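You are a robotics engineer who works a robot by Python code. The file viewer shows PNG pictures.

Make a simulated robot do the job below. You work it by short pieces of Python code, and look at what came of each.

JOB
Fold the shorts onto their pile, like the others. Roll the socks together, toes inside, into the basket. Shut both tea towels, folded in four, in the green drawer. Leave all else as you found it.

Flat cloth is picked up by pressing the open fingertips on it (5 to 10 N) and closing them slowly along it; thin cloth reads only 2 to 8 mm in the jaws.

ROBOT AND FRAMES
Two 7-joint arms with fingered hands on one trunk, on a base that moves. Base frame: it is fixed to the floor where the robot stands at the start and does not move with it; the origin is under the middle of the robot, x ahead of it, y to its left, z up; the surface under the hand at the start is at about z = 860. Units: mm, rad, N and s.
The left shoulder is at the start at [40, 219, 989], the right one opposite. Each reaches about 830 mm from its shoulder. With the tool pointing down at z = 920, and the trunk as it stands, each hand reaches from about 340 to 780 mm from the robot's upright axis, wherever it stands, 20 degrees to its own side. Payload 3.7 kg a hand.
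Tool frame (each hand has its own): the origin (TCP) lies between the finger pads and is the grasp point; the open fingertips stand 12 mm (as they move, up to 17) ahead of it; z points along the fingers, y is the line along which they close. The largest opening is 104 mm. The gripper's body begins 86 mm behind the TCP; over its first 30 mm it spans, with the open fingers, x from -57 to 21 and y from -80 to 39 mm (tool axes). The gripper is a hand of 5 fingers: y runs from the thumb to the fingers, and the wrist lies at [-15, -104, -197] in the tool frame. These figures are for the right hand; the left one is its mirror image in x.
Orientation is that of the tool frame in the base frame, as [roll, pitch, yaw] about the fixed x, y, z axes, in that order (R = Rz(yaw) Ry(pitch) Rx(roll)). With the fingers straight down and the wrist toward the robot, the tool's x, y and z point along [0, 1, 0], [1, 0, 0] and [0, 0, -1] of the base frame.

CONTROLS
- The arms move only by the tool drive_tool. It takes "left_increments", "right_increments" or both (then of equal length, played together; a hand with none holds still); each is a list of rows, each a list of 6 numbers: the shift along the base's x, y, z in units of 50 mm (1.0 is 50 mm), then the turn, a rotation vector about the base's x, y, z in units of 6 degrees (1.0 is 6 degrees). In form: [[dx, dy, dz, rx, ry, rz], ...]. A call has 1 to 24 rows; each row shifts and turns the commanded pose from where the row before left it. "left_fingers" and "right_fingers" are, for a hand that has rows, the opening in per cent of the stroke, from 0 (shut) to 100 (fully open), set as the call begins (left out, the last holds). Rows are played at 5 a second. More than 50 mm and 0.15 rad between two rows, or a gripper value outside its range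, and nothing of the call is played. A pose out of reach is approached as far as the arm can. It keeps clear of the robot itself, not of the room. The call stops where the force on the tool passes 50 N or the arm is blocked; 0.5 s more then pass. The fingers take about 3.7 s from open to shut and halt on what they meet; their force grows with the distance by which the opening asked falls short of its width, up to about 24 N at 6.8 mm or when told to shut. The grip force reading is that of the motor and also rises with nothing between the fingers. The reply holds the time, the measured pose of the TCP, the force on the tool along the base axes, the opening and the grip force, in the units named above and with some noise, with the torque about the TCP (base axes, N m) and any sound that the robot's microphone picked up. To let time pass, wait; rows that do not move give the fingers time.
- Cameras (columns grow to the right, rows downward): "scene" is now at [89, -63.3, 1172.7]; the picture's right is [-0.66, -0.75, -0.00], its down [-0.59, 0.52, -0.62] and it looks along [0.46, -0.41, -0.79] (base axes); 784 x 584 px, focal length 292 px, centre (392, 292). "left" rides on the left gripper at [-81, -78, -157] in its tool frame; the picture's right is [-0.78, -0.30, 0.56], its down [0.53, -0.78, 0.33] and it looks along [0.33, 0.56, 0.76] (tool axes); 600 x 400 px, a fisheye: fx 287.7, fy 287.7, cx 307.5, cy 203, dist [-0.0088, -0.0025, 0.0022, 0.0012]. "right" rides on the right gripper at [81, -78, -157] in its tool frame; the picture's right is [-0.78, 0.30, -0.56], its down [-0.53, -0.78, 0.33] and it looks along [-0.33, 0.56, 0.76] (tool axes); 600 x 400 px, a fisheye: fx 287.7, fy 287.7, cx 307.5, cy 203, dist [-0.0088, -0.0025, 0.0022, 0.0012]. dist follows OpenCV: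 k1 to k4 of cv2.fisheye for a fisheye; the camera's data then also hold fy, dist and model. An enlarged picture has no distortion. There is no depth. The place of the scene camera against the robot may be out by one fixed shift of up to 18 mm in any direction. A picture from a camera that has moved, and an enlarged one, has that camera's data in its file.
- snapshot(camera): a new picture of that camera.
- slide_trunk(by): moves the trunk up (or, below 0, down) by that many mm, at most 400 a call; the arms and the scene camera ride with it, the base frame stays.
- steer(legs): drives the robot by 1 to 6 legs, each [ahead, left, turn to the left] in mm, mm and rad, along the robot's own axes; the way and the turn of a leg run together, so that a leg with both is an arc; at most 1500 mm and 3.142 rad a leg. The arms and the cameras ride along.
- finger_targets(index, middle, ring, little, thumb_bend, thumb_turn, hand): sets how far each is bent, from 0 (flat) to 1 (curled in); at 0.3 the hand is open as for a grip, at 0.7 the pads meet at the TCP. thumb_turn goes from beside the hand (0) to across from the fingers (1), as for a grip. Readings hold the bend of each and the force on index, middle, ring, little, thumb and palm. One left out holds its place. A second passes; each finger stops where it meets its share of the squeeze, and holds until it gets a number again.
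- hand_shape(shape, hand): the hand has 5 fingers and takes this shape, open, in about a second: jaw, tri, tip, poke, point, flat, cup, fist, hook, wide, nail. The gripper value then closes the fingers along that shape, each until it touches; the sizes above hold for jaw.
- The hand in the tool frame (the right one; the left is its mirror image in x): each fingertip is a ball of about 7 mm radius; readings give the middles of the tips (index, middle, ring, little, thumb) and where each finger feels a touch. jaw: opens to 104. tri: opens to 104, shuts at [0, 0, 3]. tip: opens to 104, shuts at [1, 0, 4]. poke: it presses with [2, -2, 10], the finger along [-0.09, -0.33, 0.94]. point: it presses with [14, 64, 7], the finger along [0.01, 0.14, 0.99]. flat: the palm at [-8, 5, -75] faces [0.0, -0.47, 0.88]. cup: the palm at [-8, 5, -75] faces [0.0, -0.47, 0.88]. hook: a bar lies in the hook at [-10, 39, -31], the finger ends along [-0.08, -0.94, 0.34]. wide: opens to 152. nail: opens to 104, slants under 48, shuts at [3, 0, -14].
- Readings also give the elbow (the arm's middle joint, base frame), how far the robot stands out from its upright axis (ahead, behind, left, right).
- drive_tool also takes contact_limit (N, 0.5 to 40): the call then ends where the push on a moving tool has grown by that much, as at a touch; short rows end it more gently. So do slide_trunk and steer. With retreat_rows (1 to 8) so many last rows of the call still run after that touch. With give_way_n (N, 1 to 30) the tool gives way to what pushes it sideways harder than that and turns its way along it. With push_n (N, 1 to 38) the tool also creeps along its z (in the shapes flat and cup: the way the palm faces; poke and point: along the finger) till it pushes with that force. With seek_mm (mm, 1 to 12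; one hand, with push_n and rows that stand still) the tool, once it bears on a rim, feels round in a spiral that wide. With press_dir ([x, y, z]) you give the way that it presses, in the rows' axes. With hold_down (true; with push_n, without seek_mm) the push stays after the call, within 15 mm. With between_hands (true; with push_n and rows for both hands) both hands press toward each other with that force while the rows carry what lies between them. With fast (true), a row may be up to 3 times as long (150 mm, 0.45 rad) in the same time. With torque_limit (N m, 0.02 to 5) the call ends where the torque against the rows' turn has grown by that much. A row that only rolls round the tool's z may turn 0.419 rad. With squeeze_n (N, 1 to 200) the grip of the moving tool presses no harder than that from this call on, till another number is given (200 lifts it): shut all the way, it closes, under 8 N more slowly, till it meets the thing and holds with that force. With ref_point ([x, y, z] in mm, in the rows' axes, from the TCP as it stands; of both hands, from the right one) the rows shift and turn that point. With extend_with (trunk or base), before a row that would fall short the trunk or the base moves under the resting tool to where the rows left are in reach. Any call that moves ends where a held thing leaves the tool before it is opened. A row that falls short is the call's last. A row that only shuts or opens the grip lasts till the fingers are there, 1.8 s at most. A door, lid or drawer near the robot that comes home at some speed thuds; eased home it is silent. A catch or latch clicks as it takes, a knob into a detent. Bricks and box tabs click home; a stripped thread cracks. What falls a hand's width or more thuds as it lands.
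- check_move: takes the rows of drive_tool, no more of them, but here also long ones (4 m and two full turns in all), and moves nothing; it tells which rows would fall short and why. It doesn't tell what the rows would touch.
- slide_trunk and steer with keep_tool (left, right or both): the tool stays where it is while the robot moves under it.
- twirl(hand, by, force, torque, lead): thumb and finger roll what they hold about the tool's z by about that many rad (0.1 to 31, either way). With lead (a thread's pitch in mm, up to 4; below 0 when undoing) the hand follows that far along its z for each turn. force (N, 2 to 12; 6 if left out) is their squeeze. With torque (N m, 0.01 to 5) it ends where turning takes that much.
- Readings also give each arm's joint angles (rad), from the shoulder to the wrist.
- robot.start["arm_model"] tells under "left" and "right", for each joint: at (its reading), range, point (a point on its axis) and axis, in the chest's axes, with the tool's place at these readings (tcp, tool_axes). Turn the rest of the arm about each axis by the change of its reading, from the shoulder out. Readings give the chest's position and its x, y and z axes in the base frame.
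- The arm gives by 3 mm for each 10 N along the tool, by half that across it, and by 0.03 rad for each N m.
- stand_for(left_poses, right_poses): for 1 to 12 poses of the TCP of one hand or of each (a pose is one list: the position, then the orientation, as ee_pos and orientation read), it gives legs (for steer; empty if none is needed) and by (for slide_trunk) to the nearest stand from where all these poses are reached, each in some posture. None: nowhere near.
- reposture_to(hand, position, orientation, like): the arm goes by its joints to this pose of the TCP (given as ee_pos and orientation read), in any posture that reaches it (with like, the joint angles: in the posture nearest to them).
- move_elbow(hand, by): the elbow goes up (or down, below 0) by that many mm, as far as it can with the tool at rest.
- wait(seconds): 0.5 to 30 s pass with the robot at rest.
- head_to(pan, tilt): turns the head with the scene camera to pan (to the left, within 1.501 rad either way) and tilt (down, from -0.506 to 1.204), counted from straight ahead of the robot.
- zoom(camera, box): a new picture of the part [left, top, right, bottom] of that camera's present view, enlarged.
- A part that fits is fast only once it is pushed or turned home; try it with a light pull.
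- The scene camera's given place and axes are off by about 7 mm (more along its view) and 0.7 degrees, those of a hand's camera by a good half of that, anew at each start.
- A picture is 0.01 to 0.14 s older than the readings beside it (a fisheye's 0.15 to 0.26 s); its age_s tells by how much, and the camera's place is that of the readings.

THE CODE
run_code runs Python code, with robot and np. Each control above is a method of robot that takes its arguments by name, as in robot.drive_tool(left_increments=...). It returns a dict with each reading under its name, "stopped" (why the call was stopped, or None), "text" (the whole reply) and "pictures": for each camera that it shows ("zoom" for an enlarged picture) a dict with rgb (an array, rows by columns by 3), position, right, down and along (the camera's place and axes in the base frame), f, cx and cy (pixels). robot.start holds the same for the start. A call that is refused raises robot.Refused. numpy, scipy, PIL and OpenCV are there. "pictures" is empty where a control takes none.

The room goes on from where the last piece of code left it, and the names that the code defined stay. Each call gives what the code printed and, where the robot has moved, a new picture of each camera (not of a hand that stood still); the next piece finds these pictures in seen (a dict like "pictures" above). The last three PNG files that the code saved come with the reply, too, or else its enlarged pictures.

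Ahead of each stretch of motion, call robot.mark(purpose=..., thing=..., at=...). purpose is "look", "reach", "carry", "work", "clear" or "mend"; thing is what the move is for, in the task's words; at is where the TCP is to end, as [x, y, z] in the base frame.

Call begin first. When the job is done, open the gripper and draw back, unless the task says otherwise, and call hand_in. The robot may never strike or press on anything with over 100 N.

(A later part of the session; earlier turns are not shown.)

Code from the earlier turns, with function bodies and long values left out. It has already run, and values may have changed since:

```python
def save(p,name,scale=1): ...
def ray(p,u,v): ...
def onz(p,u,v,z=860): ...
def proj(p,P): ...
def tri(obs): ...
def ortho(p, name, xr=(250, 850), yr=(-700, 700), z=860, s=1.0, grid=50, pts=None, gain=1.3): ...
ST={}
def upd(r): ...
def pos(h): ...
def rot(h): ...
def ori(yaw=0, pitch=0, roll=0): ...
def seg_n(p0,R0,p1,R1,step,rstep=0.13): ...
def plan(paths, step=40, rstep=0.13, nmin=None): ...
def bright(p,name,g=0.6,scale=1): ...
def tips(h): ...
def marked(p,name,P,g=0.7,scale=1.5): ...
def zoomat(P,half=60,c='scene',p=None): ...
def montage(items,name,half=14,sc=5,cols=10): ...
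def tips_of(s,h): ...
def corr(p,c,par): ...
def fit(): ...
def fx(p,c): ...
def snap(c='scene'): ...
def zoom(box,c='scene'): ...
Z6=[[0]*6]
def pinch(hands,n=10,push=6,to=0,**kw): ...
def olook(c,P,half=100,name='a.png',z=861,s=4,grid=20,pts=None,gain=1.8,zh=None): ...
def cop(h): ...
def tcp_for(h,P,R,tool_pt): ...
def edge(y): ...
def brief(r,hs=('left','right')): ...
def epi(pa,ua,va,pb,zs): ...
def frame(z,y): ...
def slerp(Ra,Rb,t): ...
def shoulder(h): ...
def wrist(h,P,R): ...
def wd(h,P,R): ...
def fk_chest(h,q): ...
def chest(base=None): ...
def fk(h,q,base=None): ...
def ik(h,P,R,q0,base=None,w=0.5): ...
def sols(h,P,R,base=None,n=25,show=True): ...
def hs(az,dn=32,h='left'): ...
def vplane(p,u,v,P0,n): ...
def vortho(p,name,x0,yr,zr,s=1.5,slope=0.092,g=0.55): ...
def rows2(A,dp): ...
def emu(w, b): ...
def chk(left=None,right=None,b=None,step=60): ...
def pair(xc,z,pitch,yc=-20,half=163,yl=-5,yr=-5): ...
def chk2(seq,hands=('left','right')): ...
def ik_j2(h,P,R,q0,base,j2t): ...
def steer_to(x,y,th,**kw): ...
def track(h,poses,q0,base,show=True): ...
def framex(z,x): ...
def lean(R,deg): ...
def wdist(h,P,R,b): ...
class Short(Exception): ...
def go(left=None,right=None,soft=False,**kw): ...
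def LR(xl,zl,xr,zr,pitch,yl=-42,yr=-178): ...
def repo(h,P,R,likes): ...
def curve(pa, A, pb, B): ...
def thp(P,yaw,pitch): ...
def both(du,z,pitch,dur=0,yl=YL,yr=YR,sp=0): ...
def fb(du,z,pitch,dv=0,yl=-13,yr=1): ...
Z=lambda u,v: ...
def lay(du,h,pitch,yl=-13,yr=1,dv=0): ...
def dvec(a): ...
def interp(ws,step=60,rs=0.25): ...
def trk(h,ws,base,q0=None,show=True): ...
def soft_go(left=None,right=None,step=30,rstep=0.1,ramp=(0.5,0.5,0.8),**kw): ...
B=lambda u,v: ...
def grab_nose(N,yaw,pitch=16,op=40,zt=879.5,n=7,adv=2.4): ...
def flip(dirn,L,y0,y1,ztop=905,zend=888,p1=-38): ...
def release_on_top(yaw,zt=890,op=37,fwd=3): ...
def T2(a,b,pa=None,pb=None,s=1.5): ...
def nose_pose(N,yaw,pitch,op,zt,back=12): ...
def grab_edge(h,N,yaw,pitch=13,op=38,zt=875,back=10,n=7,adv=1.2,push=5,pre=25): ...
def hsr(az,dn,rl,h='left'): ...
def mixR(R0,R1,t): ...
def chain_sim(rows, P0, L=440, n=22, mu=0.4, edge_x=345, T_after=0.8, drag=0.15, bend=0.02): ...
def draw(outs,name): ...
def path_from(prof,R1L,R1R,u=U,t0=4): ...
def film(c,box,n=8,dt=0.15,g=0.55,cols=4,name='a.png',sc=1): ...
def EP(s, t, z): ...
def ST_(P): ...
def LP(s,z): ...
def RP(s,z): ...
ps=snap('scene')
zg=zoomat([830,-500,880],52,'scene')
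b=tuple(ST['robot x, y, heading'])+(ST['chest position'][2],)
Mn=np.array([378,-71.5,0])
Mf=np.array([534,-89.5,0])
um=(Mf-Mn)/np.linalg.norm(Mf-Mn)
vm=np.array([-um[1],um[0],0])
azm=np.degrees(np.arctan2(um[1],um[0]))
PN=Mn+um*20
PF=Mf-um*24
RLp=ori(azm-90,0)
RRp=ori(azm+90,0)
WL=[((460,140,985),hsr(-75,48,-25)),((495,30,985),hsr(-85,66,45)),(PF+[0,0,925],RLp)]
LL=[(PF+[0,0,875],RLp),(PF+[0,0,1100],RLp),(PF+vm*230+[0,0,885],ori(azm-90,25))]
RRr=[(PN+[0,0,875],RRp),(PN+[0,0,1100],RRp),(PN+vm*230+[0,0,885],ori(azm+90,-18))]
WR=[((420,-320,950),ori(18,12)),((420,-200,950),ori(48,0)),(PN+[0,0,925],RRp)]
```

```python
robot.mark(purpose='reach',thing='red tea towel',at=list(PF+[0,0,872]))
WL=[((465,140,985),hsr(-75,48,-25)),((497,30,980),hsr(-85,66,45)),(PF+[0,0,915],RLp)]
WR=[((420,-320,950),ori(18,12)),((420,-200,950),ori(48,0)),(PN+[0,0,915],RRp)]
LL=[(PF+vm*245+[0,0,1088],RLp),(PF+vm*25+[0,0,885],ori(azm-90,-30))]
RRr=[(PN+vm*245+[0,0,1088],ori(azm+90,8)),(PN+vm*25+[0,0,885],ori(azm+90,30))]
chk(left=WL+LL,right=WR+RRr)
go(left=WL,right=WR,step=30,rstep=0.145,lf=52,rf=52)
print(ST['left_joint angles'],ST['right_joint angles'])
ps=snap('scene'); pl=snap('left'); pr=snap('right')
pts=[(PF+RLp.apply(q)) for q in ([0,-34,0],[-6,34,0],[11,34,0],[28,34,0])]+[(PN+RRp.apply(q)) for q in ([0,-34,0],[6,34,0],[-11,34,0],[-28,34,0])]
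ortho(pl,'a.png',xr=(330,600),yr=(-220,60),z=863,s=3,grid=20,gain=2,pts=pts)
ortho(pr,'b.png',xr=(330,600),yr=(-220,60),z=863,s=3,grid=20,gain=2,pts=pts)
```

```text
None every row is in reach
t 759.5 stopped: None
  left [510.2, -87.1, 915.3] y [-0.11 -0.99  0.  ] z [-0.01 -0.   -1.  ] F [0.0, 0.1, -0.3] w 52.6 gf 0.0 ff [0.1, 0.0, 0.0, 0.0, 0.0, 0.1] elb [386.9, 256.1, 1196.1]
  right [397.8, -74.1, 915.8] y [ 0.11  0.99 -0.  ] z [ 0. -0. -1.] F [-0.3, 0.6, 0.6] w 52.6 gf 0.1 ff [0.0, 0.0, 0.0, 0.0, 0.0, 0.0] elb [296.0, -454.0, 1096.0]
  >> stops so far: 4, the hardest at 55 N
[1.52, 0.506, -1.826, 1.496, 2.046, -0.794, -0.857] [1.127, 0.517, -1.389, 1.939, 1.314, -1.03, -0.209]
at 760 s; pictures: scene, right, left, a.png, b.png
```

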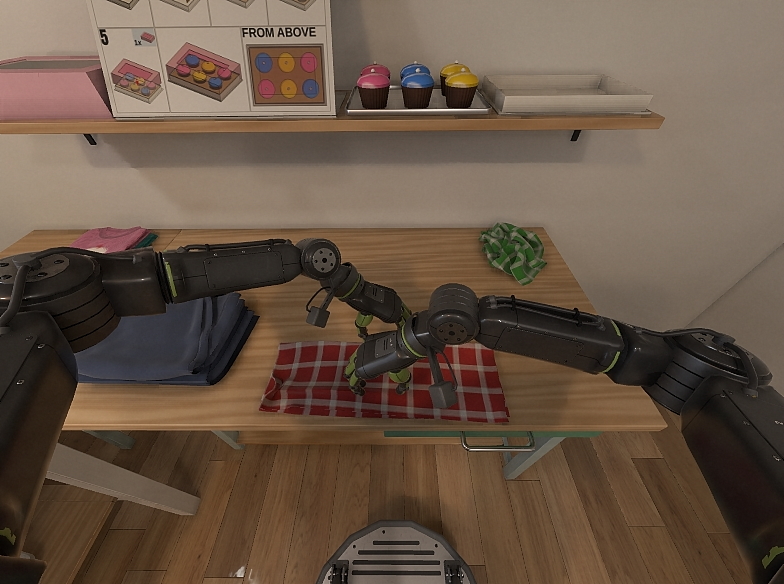

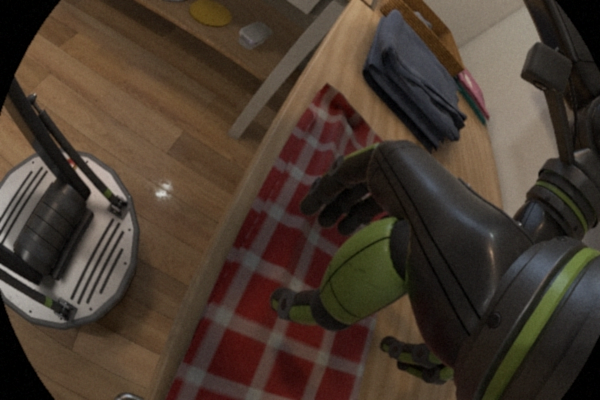

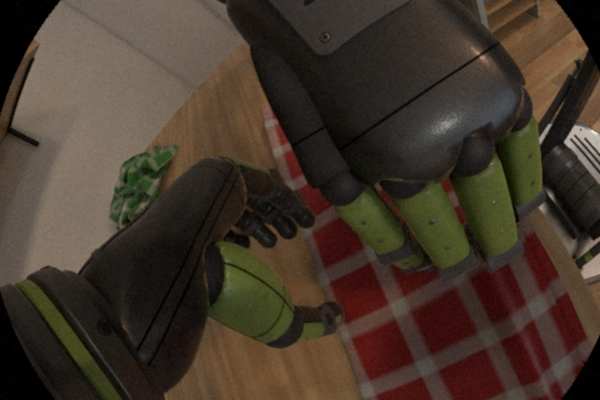

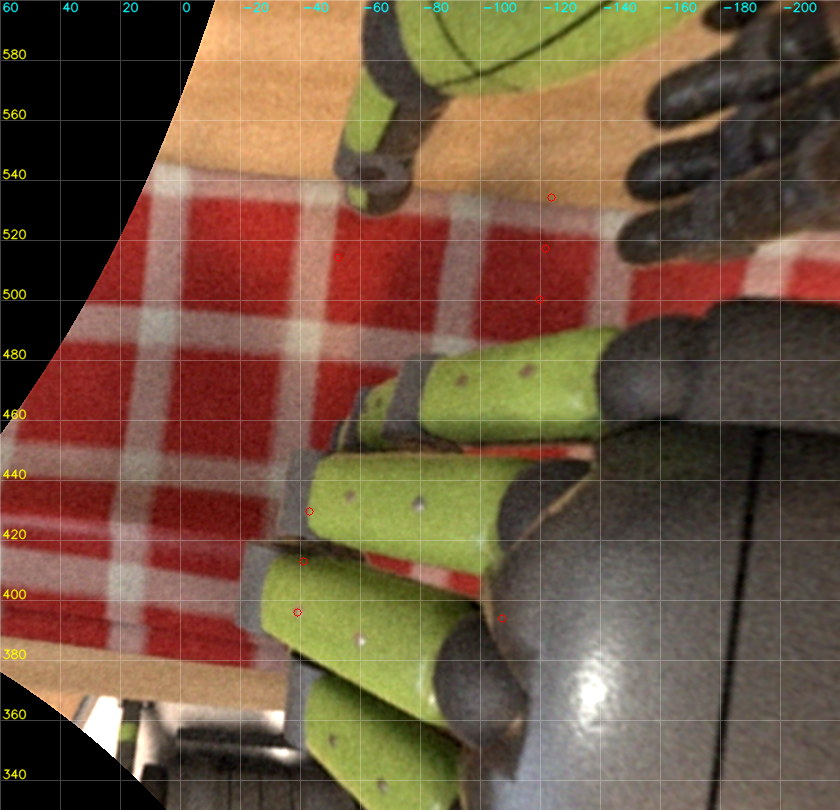

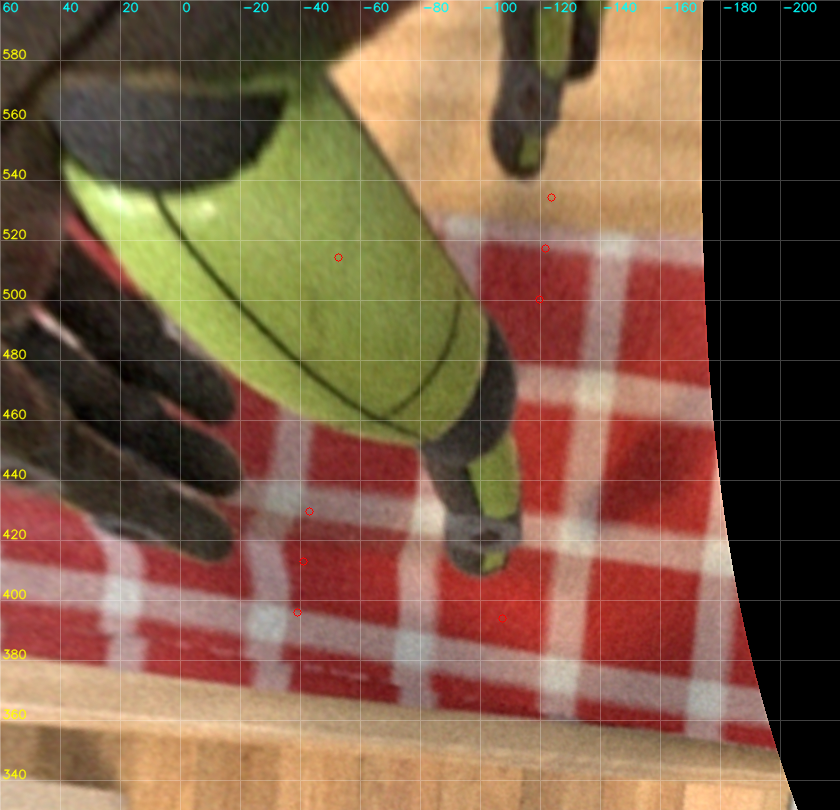

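```python
PN=PN-um*3
go(left=(PF+[0,-0.5,878],RLp),right=(PN+[0,0.5,878],RRp),step=13,quiet=True)
r=upd(robot.drive_tool(left_increments=Z6*5,right_increments=Z6*5,push_n=7)); brief(r)
pinch(['left','right'],n=13,push=7)
print(ST['left_fingertips'],ST['right_fingertips'])
z2=zoomat(pos('left'),80,'left'); bright(z2,'a.png',0.5,1.3)
z3=zoomat(pos('right'),80,'right'); bright(z3,'b.png',0.5,1.3)
```

```text
t 762.6 stopped: None
  left [510.7, -87.5, 870.9] y [-0.12 -0.99  0.  ] z [ 0. -0. -1.] F [-1.3, 1.9, 7.8] w 53.2 gf 0.0 ff [0.1, 0.1, 0.1, 0.0, 0.0, 0.0] elb [385.8, 248.0, 1166.3]
  right [395.3, -72.1, 871.8] y [0.11 0.99 0.01] z [-0.    0.01 -1.  ] F [0.5, -0.9, 8.0] w 53.7 gf 0.0 ff [0.0, 0.1, 0.0, 0.0, 0.0, 0.0] elb [285.9, -450.0, 1072.9]
  >> left_mean force: [-0.42, 0.82, 3.65]
  >> right_mean force: [0.35, 0.13, 3.93]
  >> stops so far: 4, the hardest at 55 N
t 767.6 stopped: None
  left [509.8, -87.9, 871.3] y [-0.12 -0.99 -0.  ] z [ 0.  0. -1.] F [-1.1, -0.1, 5.2] w 0.0 gf 24.0 ff [0.0, 0.0, 0.1, 0.0, 0.0, 0.0] elb [386.0, 247.0, 1168.0]
  right [396.6, -71.6, 873.0] y [0.11 0.99 0.  ] z [ 0.  0. -1.] F [2.0, 0.4, 7.1] w 0.0 gf 23.6 ff [0.0, 0.1, 0.1, 0.0, 0.0, 0.0] elb [286.9, -450.1, 1074.1]
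  >> left_mean force: [-1.95, 0.12, 6.94]
  >> right_mean force: [2.14, 0.58, 6.78]
  >> stops so far: 4, the hardest at 55 N
[[-6.0, 4.4, 4.5], [12.9, 4.3, 4.5], [27.0, 0.0, 0.6], [42.7, 1.6, -11.3], [0.9, -9.7, 3.2]] [[6.7, 3.2, 3.9], [-10.4, 3.8, 4.3], [-28.4, 1.2, 1.1], [-42.7, 1.1, -12.2], [-0.9, -11.2, 2.9]]
at 768 s; pictures: scene, right, left, a.png, b.png
```

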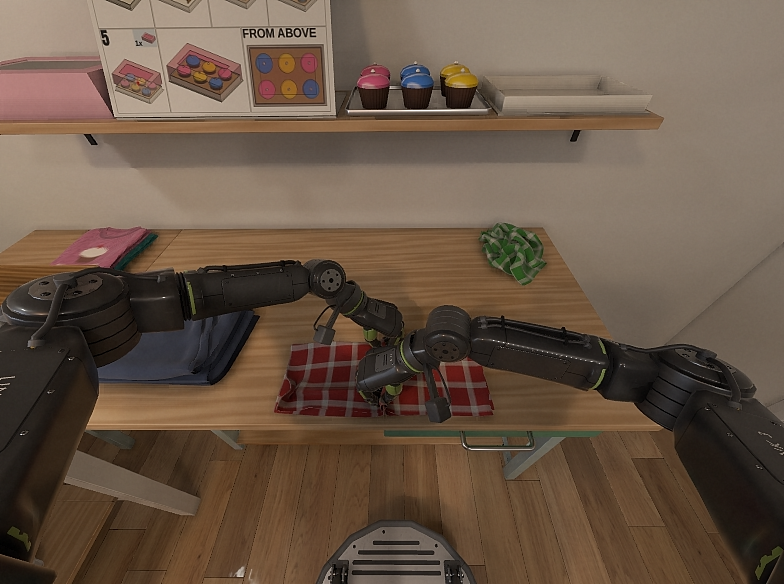

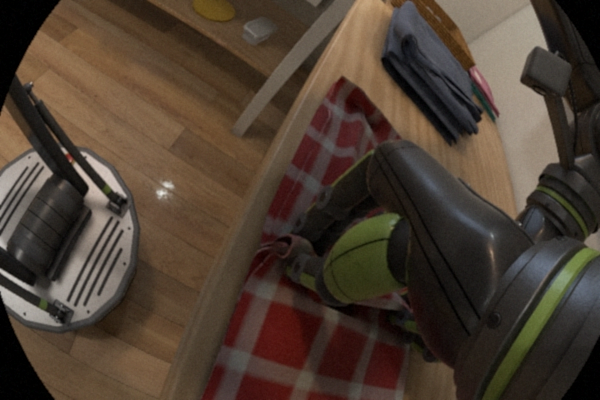

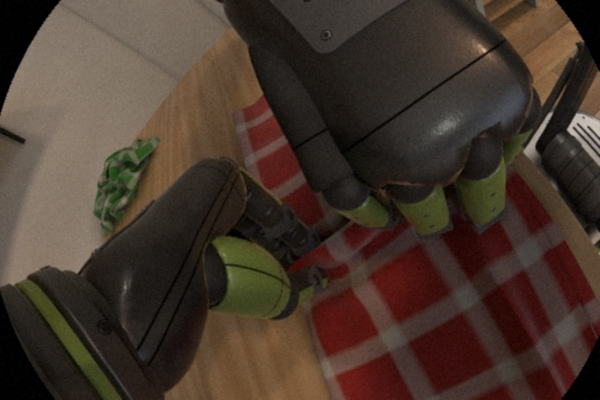

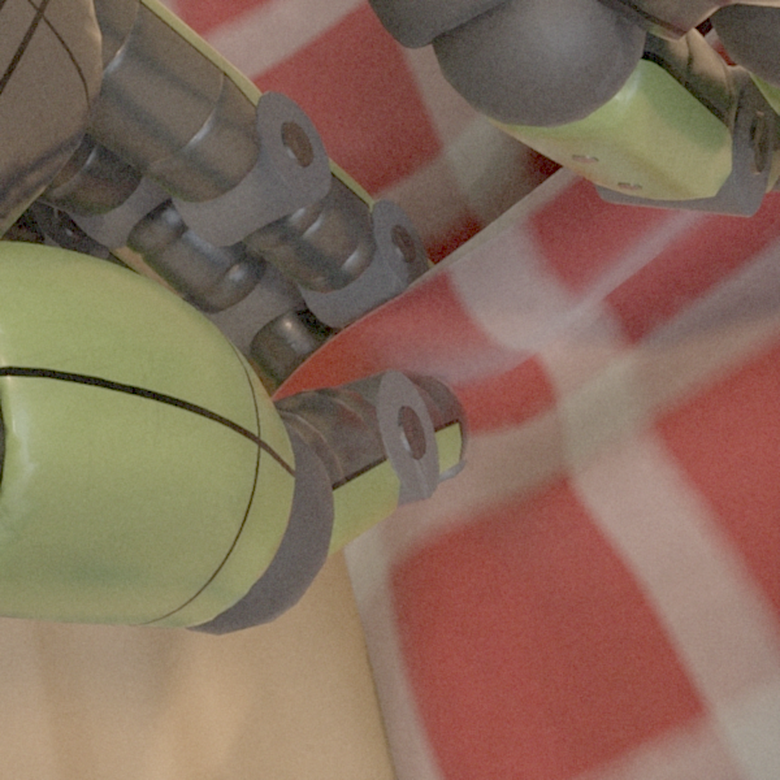

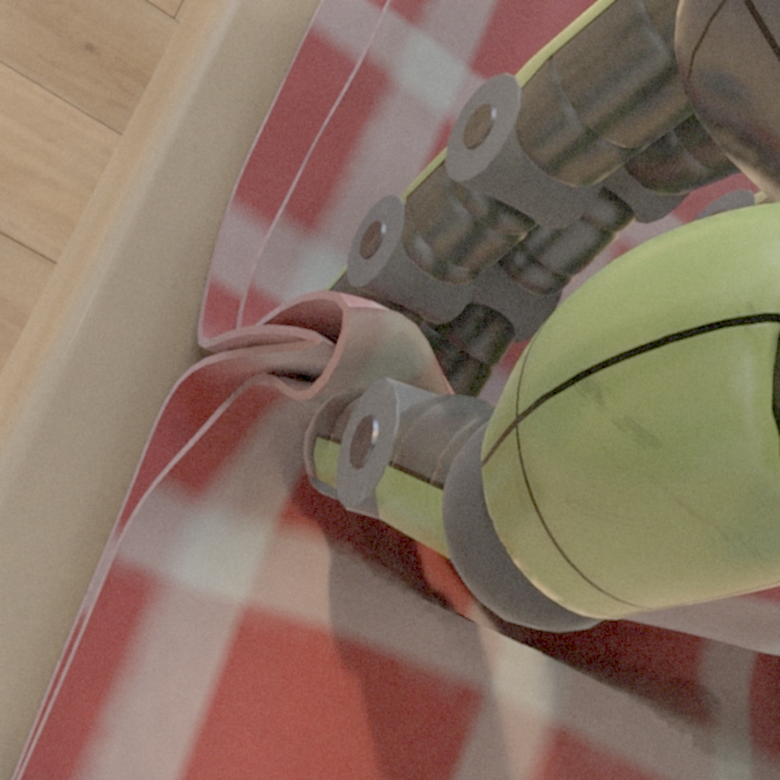

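```python
robot.mark(purpose='work',thing='red tea towel',at=list(PF+vm*25+[0,0,885]))
PF=np.r_[pos('left')[:2],0]; PN=np.r_[pos('right')[:2],0]
wl=lambda d,z,p:(PF+vm*d+[0,0,z],ori(azm-90,p)); wr=lambda d,z,p:(PN+vm*d+[0,0,z],ori(azm+90,p))
go(left=[wl(8,895,0),wl(170,1045,0),wl(215,1082,0),wl(228,1094,0)],right=[wr(8,895,0),wr(170,1045,6),wr(215,1082,8),wr(228,1094,8)],step=[12,24,16,9])
ps=snap('scene'); z1=zoomat([470,140,960],90,'scene'); bright(z1,'a.png',0.6,1.2)
pr=snap('right'); bright(pr,'b.png',0.5,1.5); pl=snap('left'); bright(pl,'c.png',0.5,1.5)
```

```text
t 771.8 stopped: None
  left [536.3, 141.0, 1089.7] y [-0.11 -0.99 -0.  ] z [ 0.  0. -1.] F [-3.3, -0.1, -0.8] w 0.0 gf 23.6 ff [0.0, 0.1, 0.0, 0.0, 0.0, 0.1] elb [302.2, 378.1, 1256.1]
  right [421.9, 155.1, 1088.9] y [0.11 0.98 0.13] z [ 0.01  0.13 -0.99] F [3.2, 0.6, 0.8] w 0.0 gf 23.7 ff [0.0, 0.0, 0.1, 0.1, 0.1, 0.0] elb [366.0, -262.8, 1230.0]
  >> stops so far: 4, the hardest at 55 N
at 773 s; pictures: scene, right, left, a.png, b.png, c.png
```

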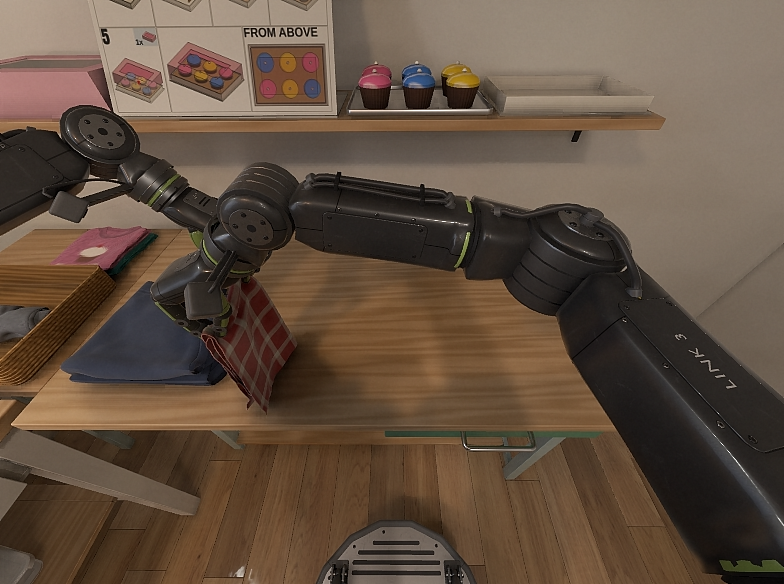

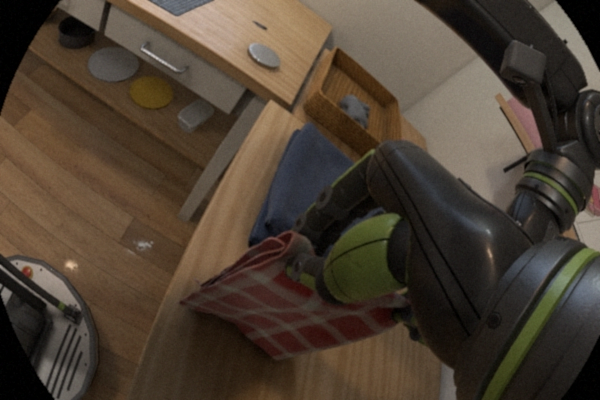

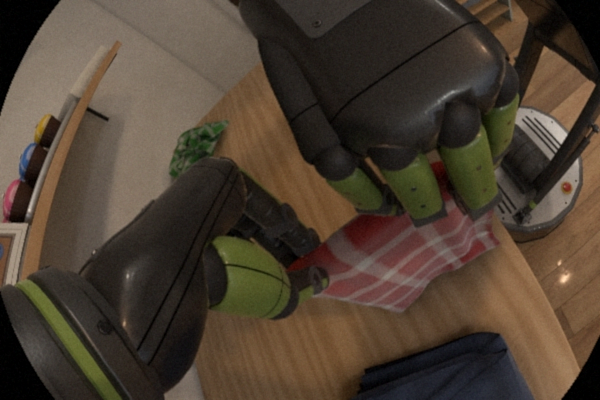

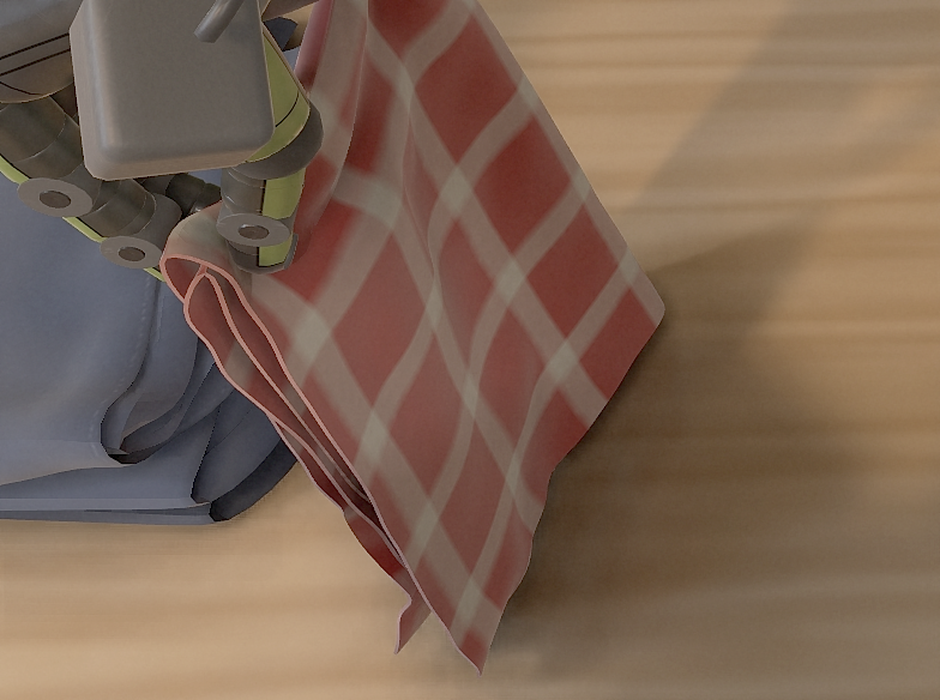

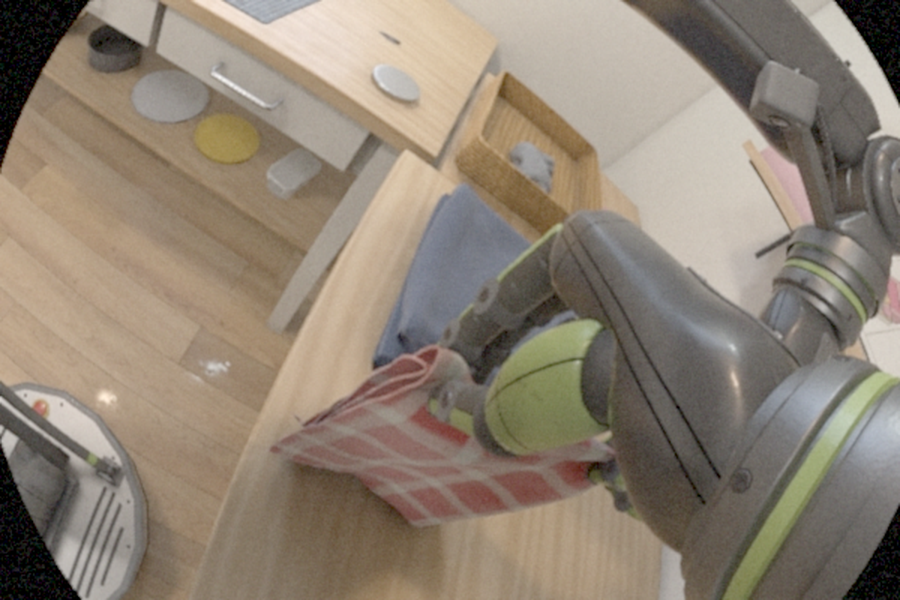

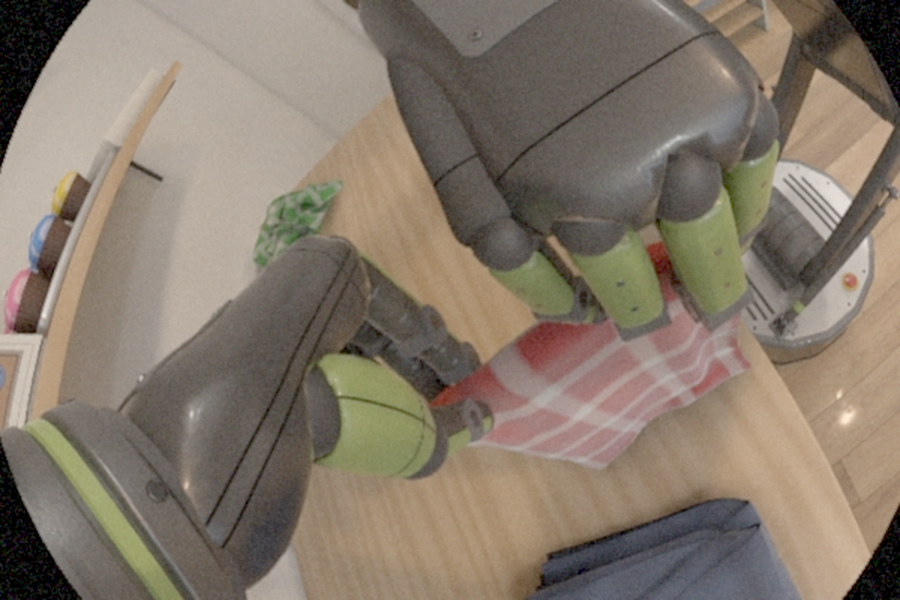

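```python
PN=PN+um*1.5
seq=[(240,1100,0,10),(272,1100,0,15),(282,1097,0,16),(276,1088,0,16),(258,1076,-1,16),(232,1055,-4,17),(105,935,-22,26),(68,900,-29,29),(52,888,-32,31),(42,886,-32,31)]
WL=[wl(d,z,pl_) for d,z,pl_,pr_ in seq]; WR=[wr(d,z,pr_) for d,z,pl_,pr_ in seq]
go(left=WL,right=WR,step=[14,17,11,12,22,34,30,26,20,11],rstep=0.14)
ps=snap('scene'); z1=zoomat([470,80,870],110,'scene'); bright(z1,'a.png',0.6,1.2)
pr=snap('right'); bright(pr,'b.png',0.5,1.5); pl=snap('left'); bright(pl,'c.png',0.5,1.5)
```

```text
t 777.7 stopped: None
  left [514.6, -48.0, 886.2] y [-0.1  -0.84 -0.53] z [ 0.06  0.52 -0.85] F [-2.1, -0.1, -1.6] w 0.0 gf 23.7 ff [0.0, 0.1, 0.0, 0.0, 0.0, 0.1] elb [404.8, 182.0, 1216.0]
  right [402.3, -31.5, 886.8] y [0.11 0.85 0.52] z [ 0.06  0.52 -0.85] F [2.4, 0.6, 1.2] w 0.0 gf 24.2 ff [0.0, 0.1, 0.0, 0.1, 0.0, 0.0] elb [252.9, -476.1, 1056.0]
  >> stops so far: 4, the hardest at 55 N
at 778 s; pictures: scene, right, left, a.png, b.png, c.png
```

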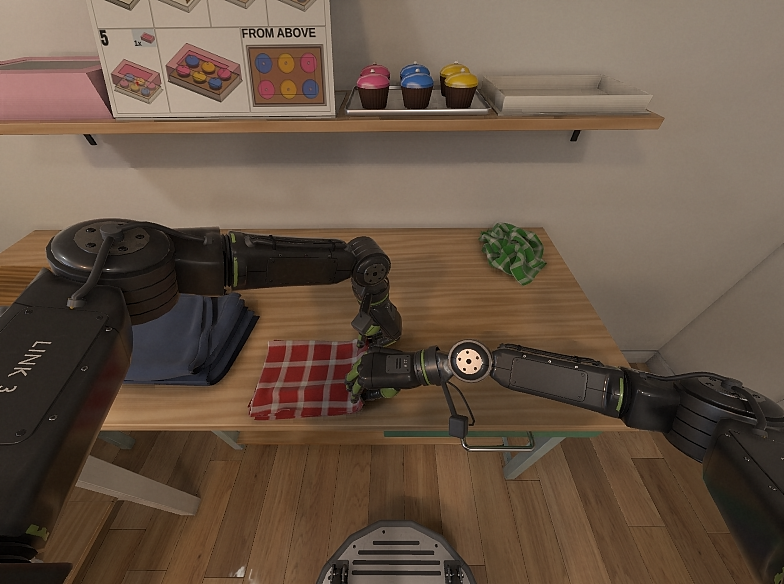

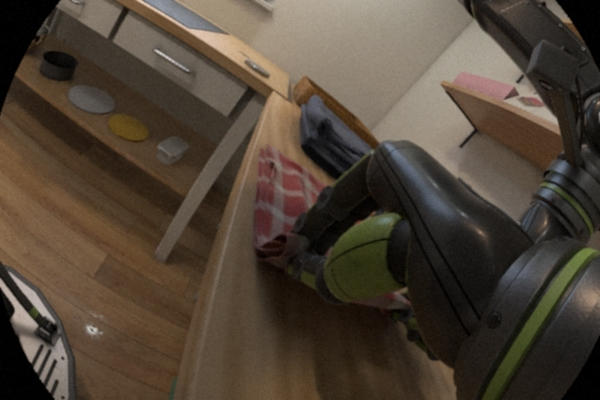

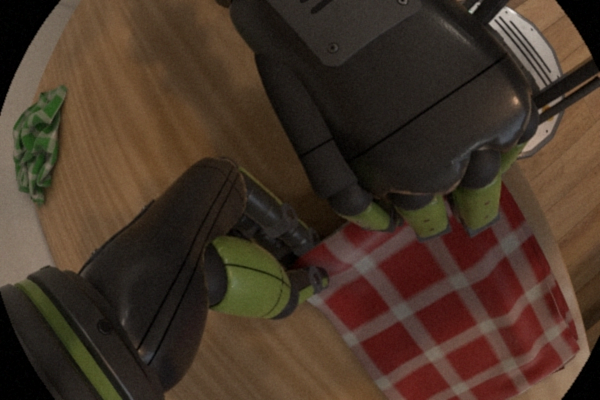

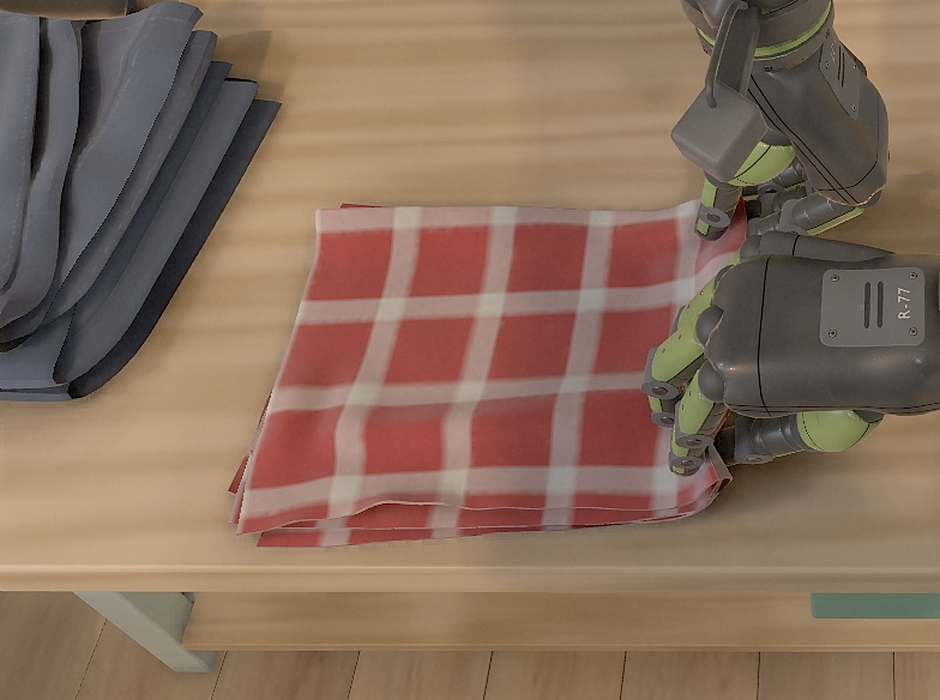

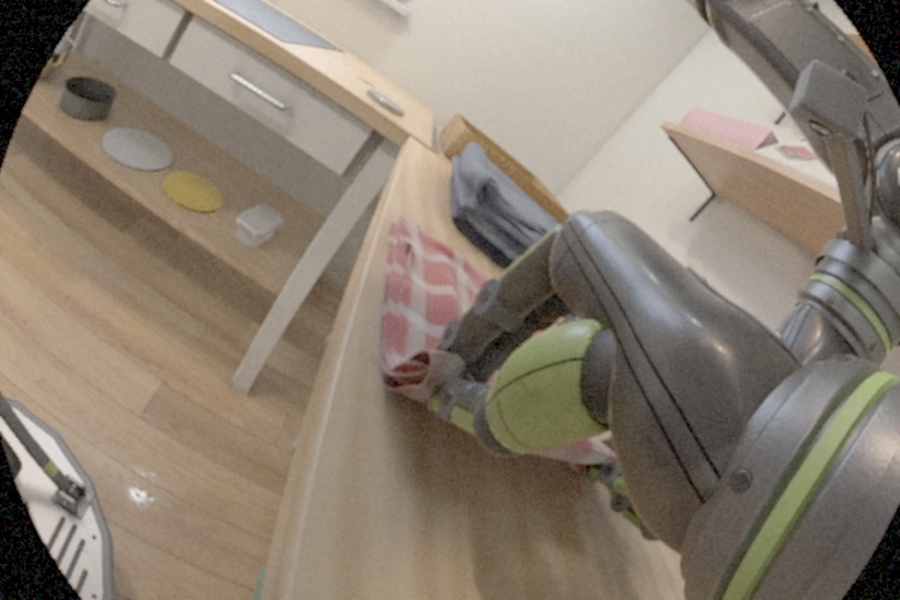

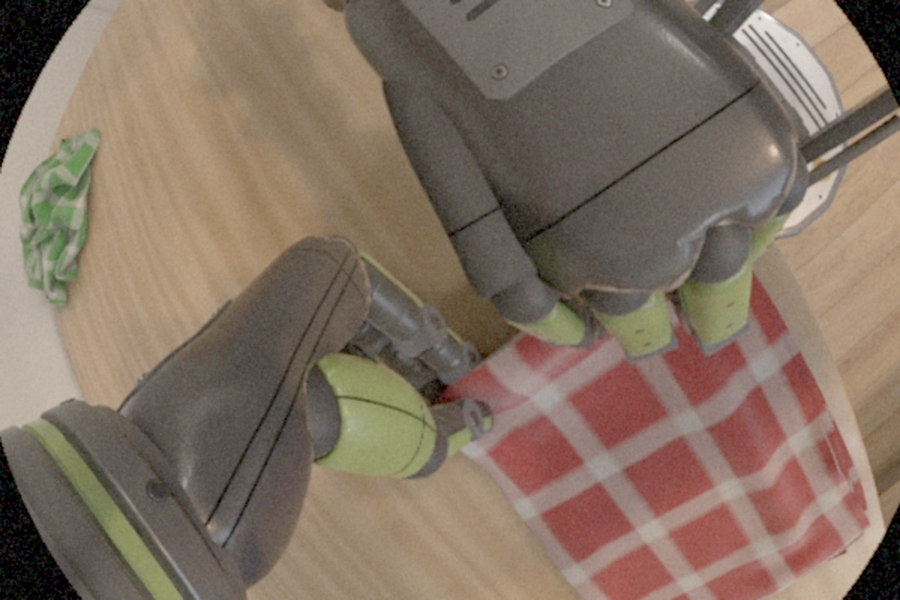

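```python
robot.mark(purpose='clear',thing='red tea towel',at=list(PF+vm*-30+[0,0,950]))
seq=[(32,886,-28,27),(8,887,-16,16),(-18,893,-10,10),(-45,950,-3,8)]
WL=[wl(d,z,pl_) for d,z,pl_,pr_ in seq]; WR=[wr(d,z,pr_) for d,z,pl_,pr_ in seq]
go(left=WL,right=WR,nmin=[4,3,2,3],lf=38,rf=38,quiet=True)
ps=snap('scene'); z1=zoomat([470,60,870],110,'scene'); bright(z1,'a.png',0.6,1.2)
pr=snap('right'); bright(pr,'b.png',0.5,1.5)
ortho([ps,z1],'c.png',xr=(340,620),yr=(-140,240),z=866,s=2.5,grid=20,gain=1.6)
```

```text
at 781 s; pictures: scene, right, left, a.png, b.png, c.png
```

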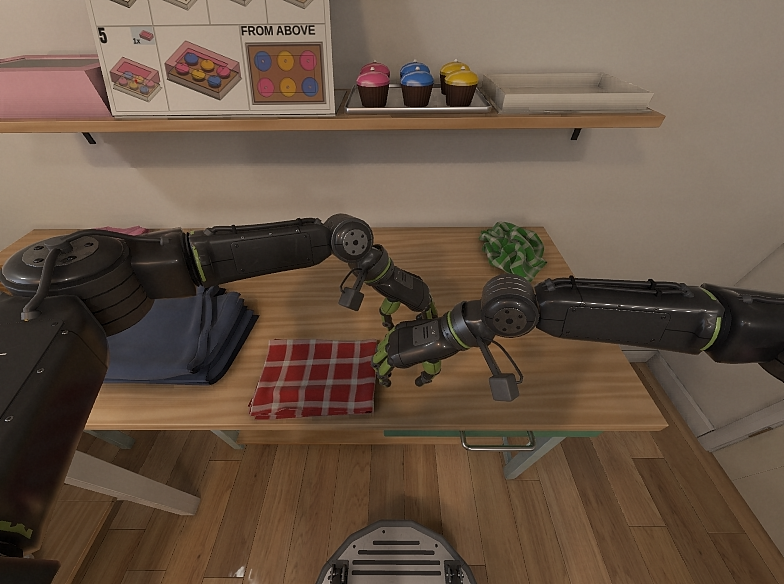

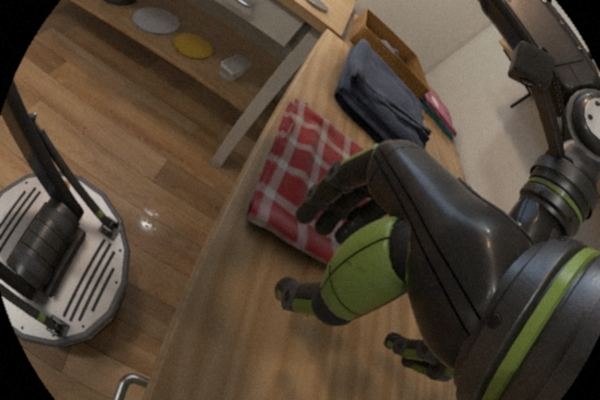

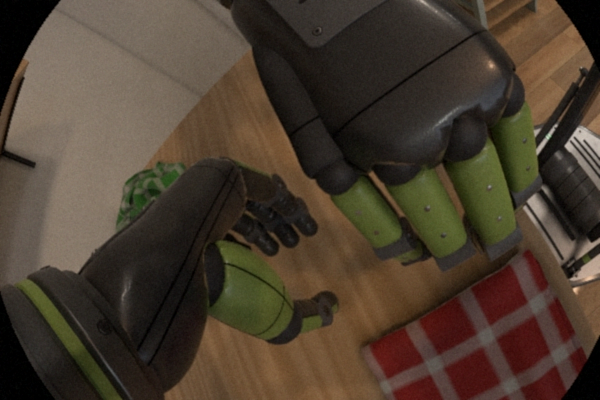

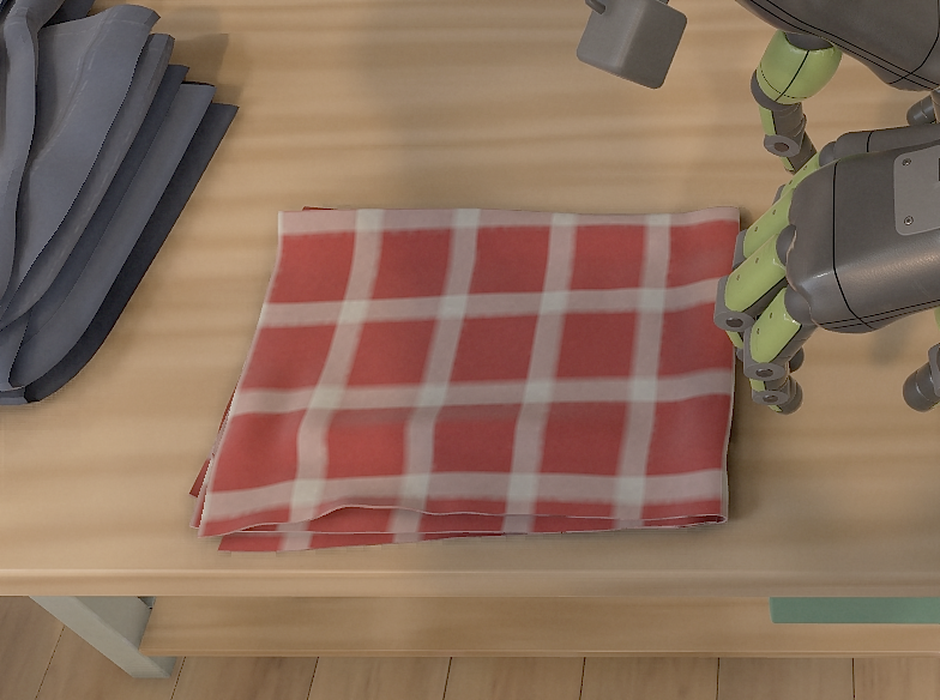

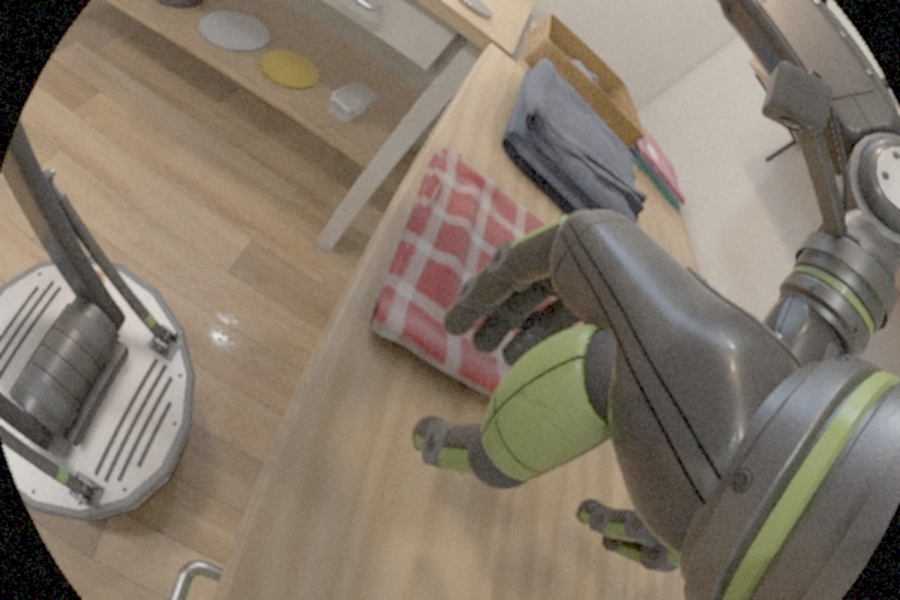

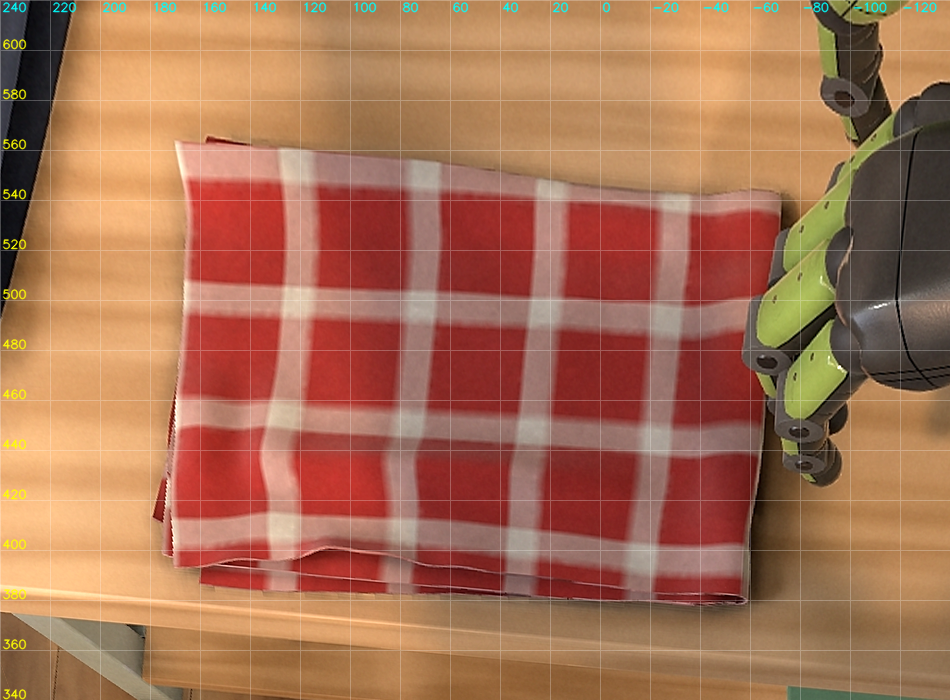

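```python
robot.mark(purpose='reach',thing='green tea towel',at=[700,-470,875])
steer_to(50,-325,-0.12)
print(pos('left'),pos('right'))
b=tuple(ST['robot x, y, heading'])+(ST['chest position'][2],)
ps=snap('scene'); zg=zoomat([800,-500,880],70,'scene'); bright(zg,'a.png',0.65,1.5)
zg2=zoomat([710,-480,870],28,'scene'); bright(zg2,'b.png',0.65,1.2)
```

```text
base [53.6, -325.7, -0.121] None
[ 526.5 -400.2  949.9] [ 415.2 -381.4  948.7]
at 784 s; pictures: scene, right, left, a.png, b.png
```

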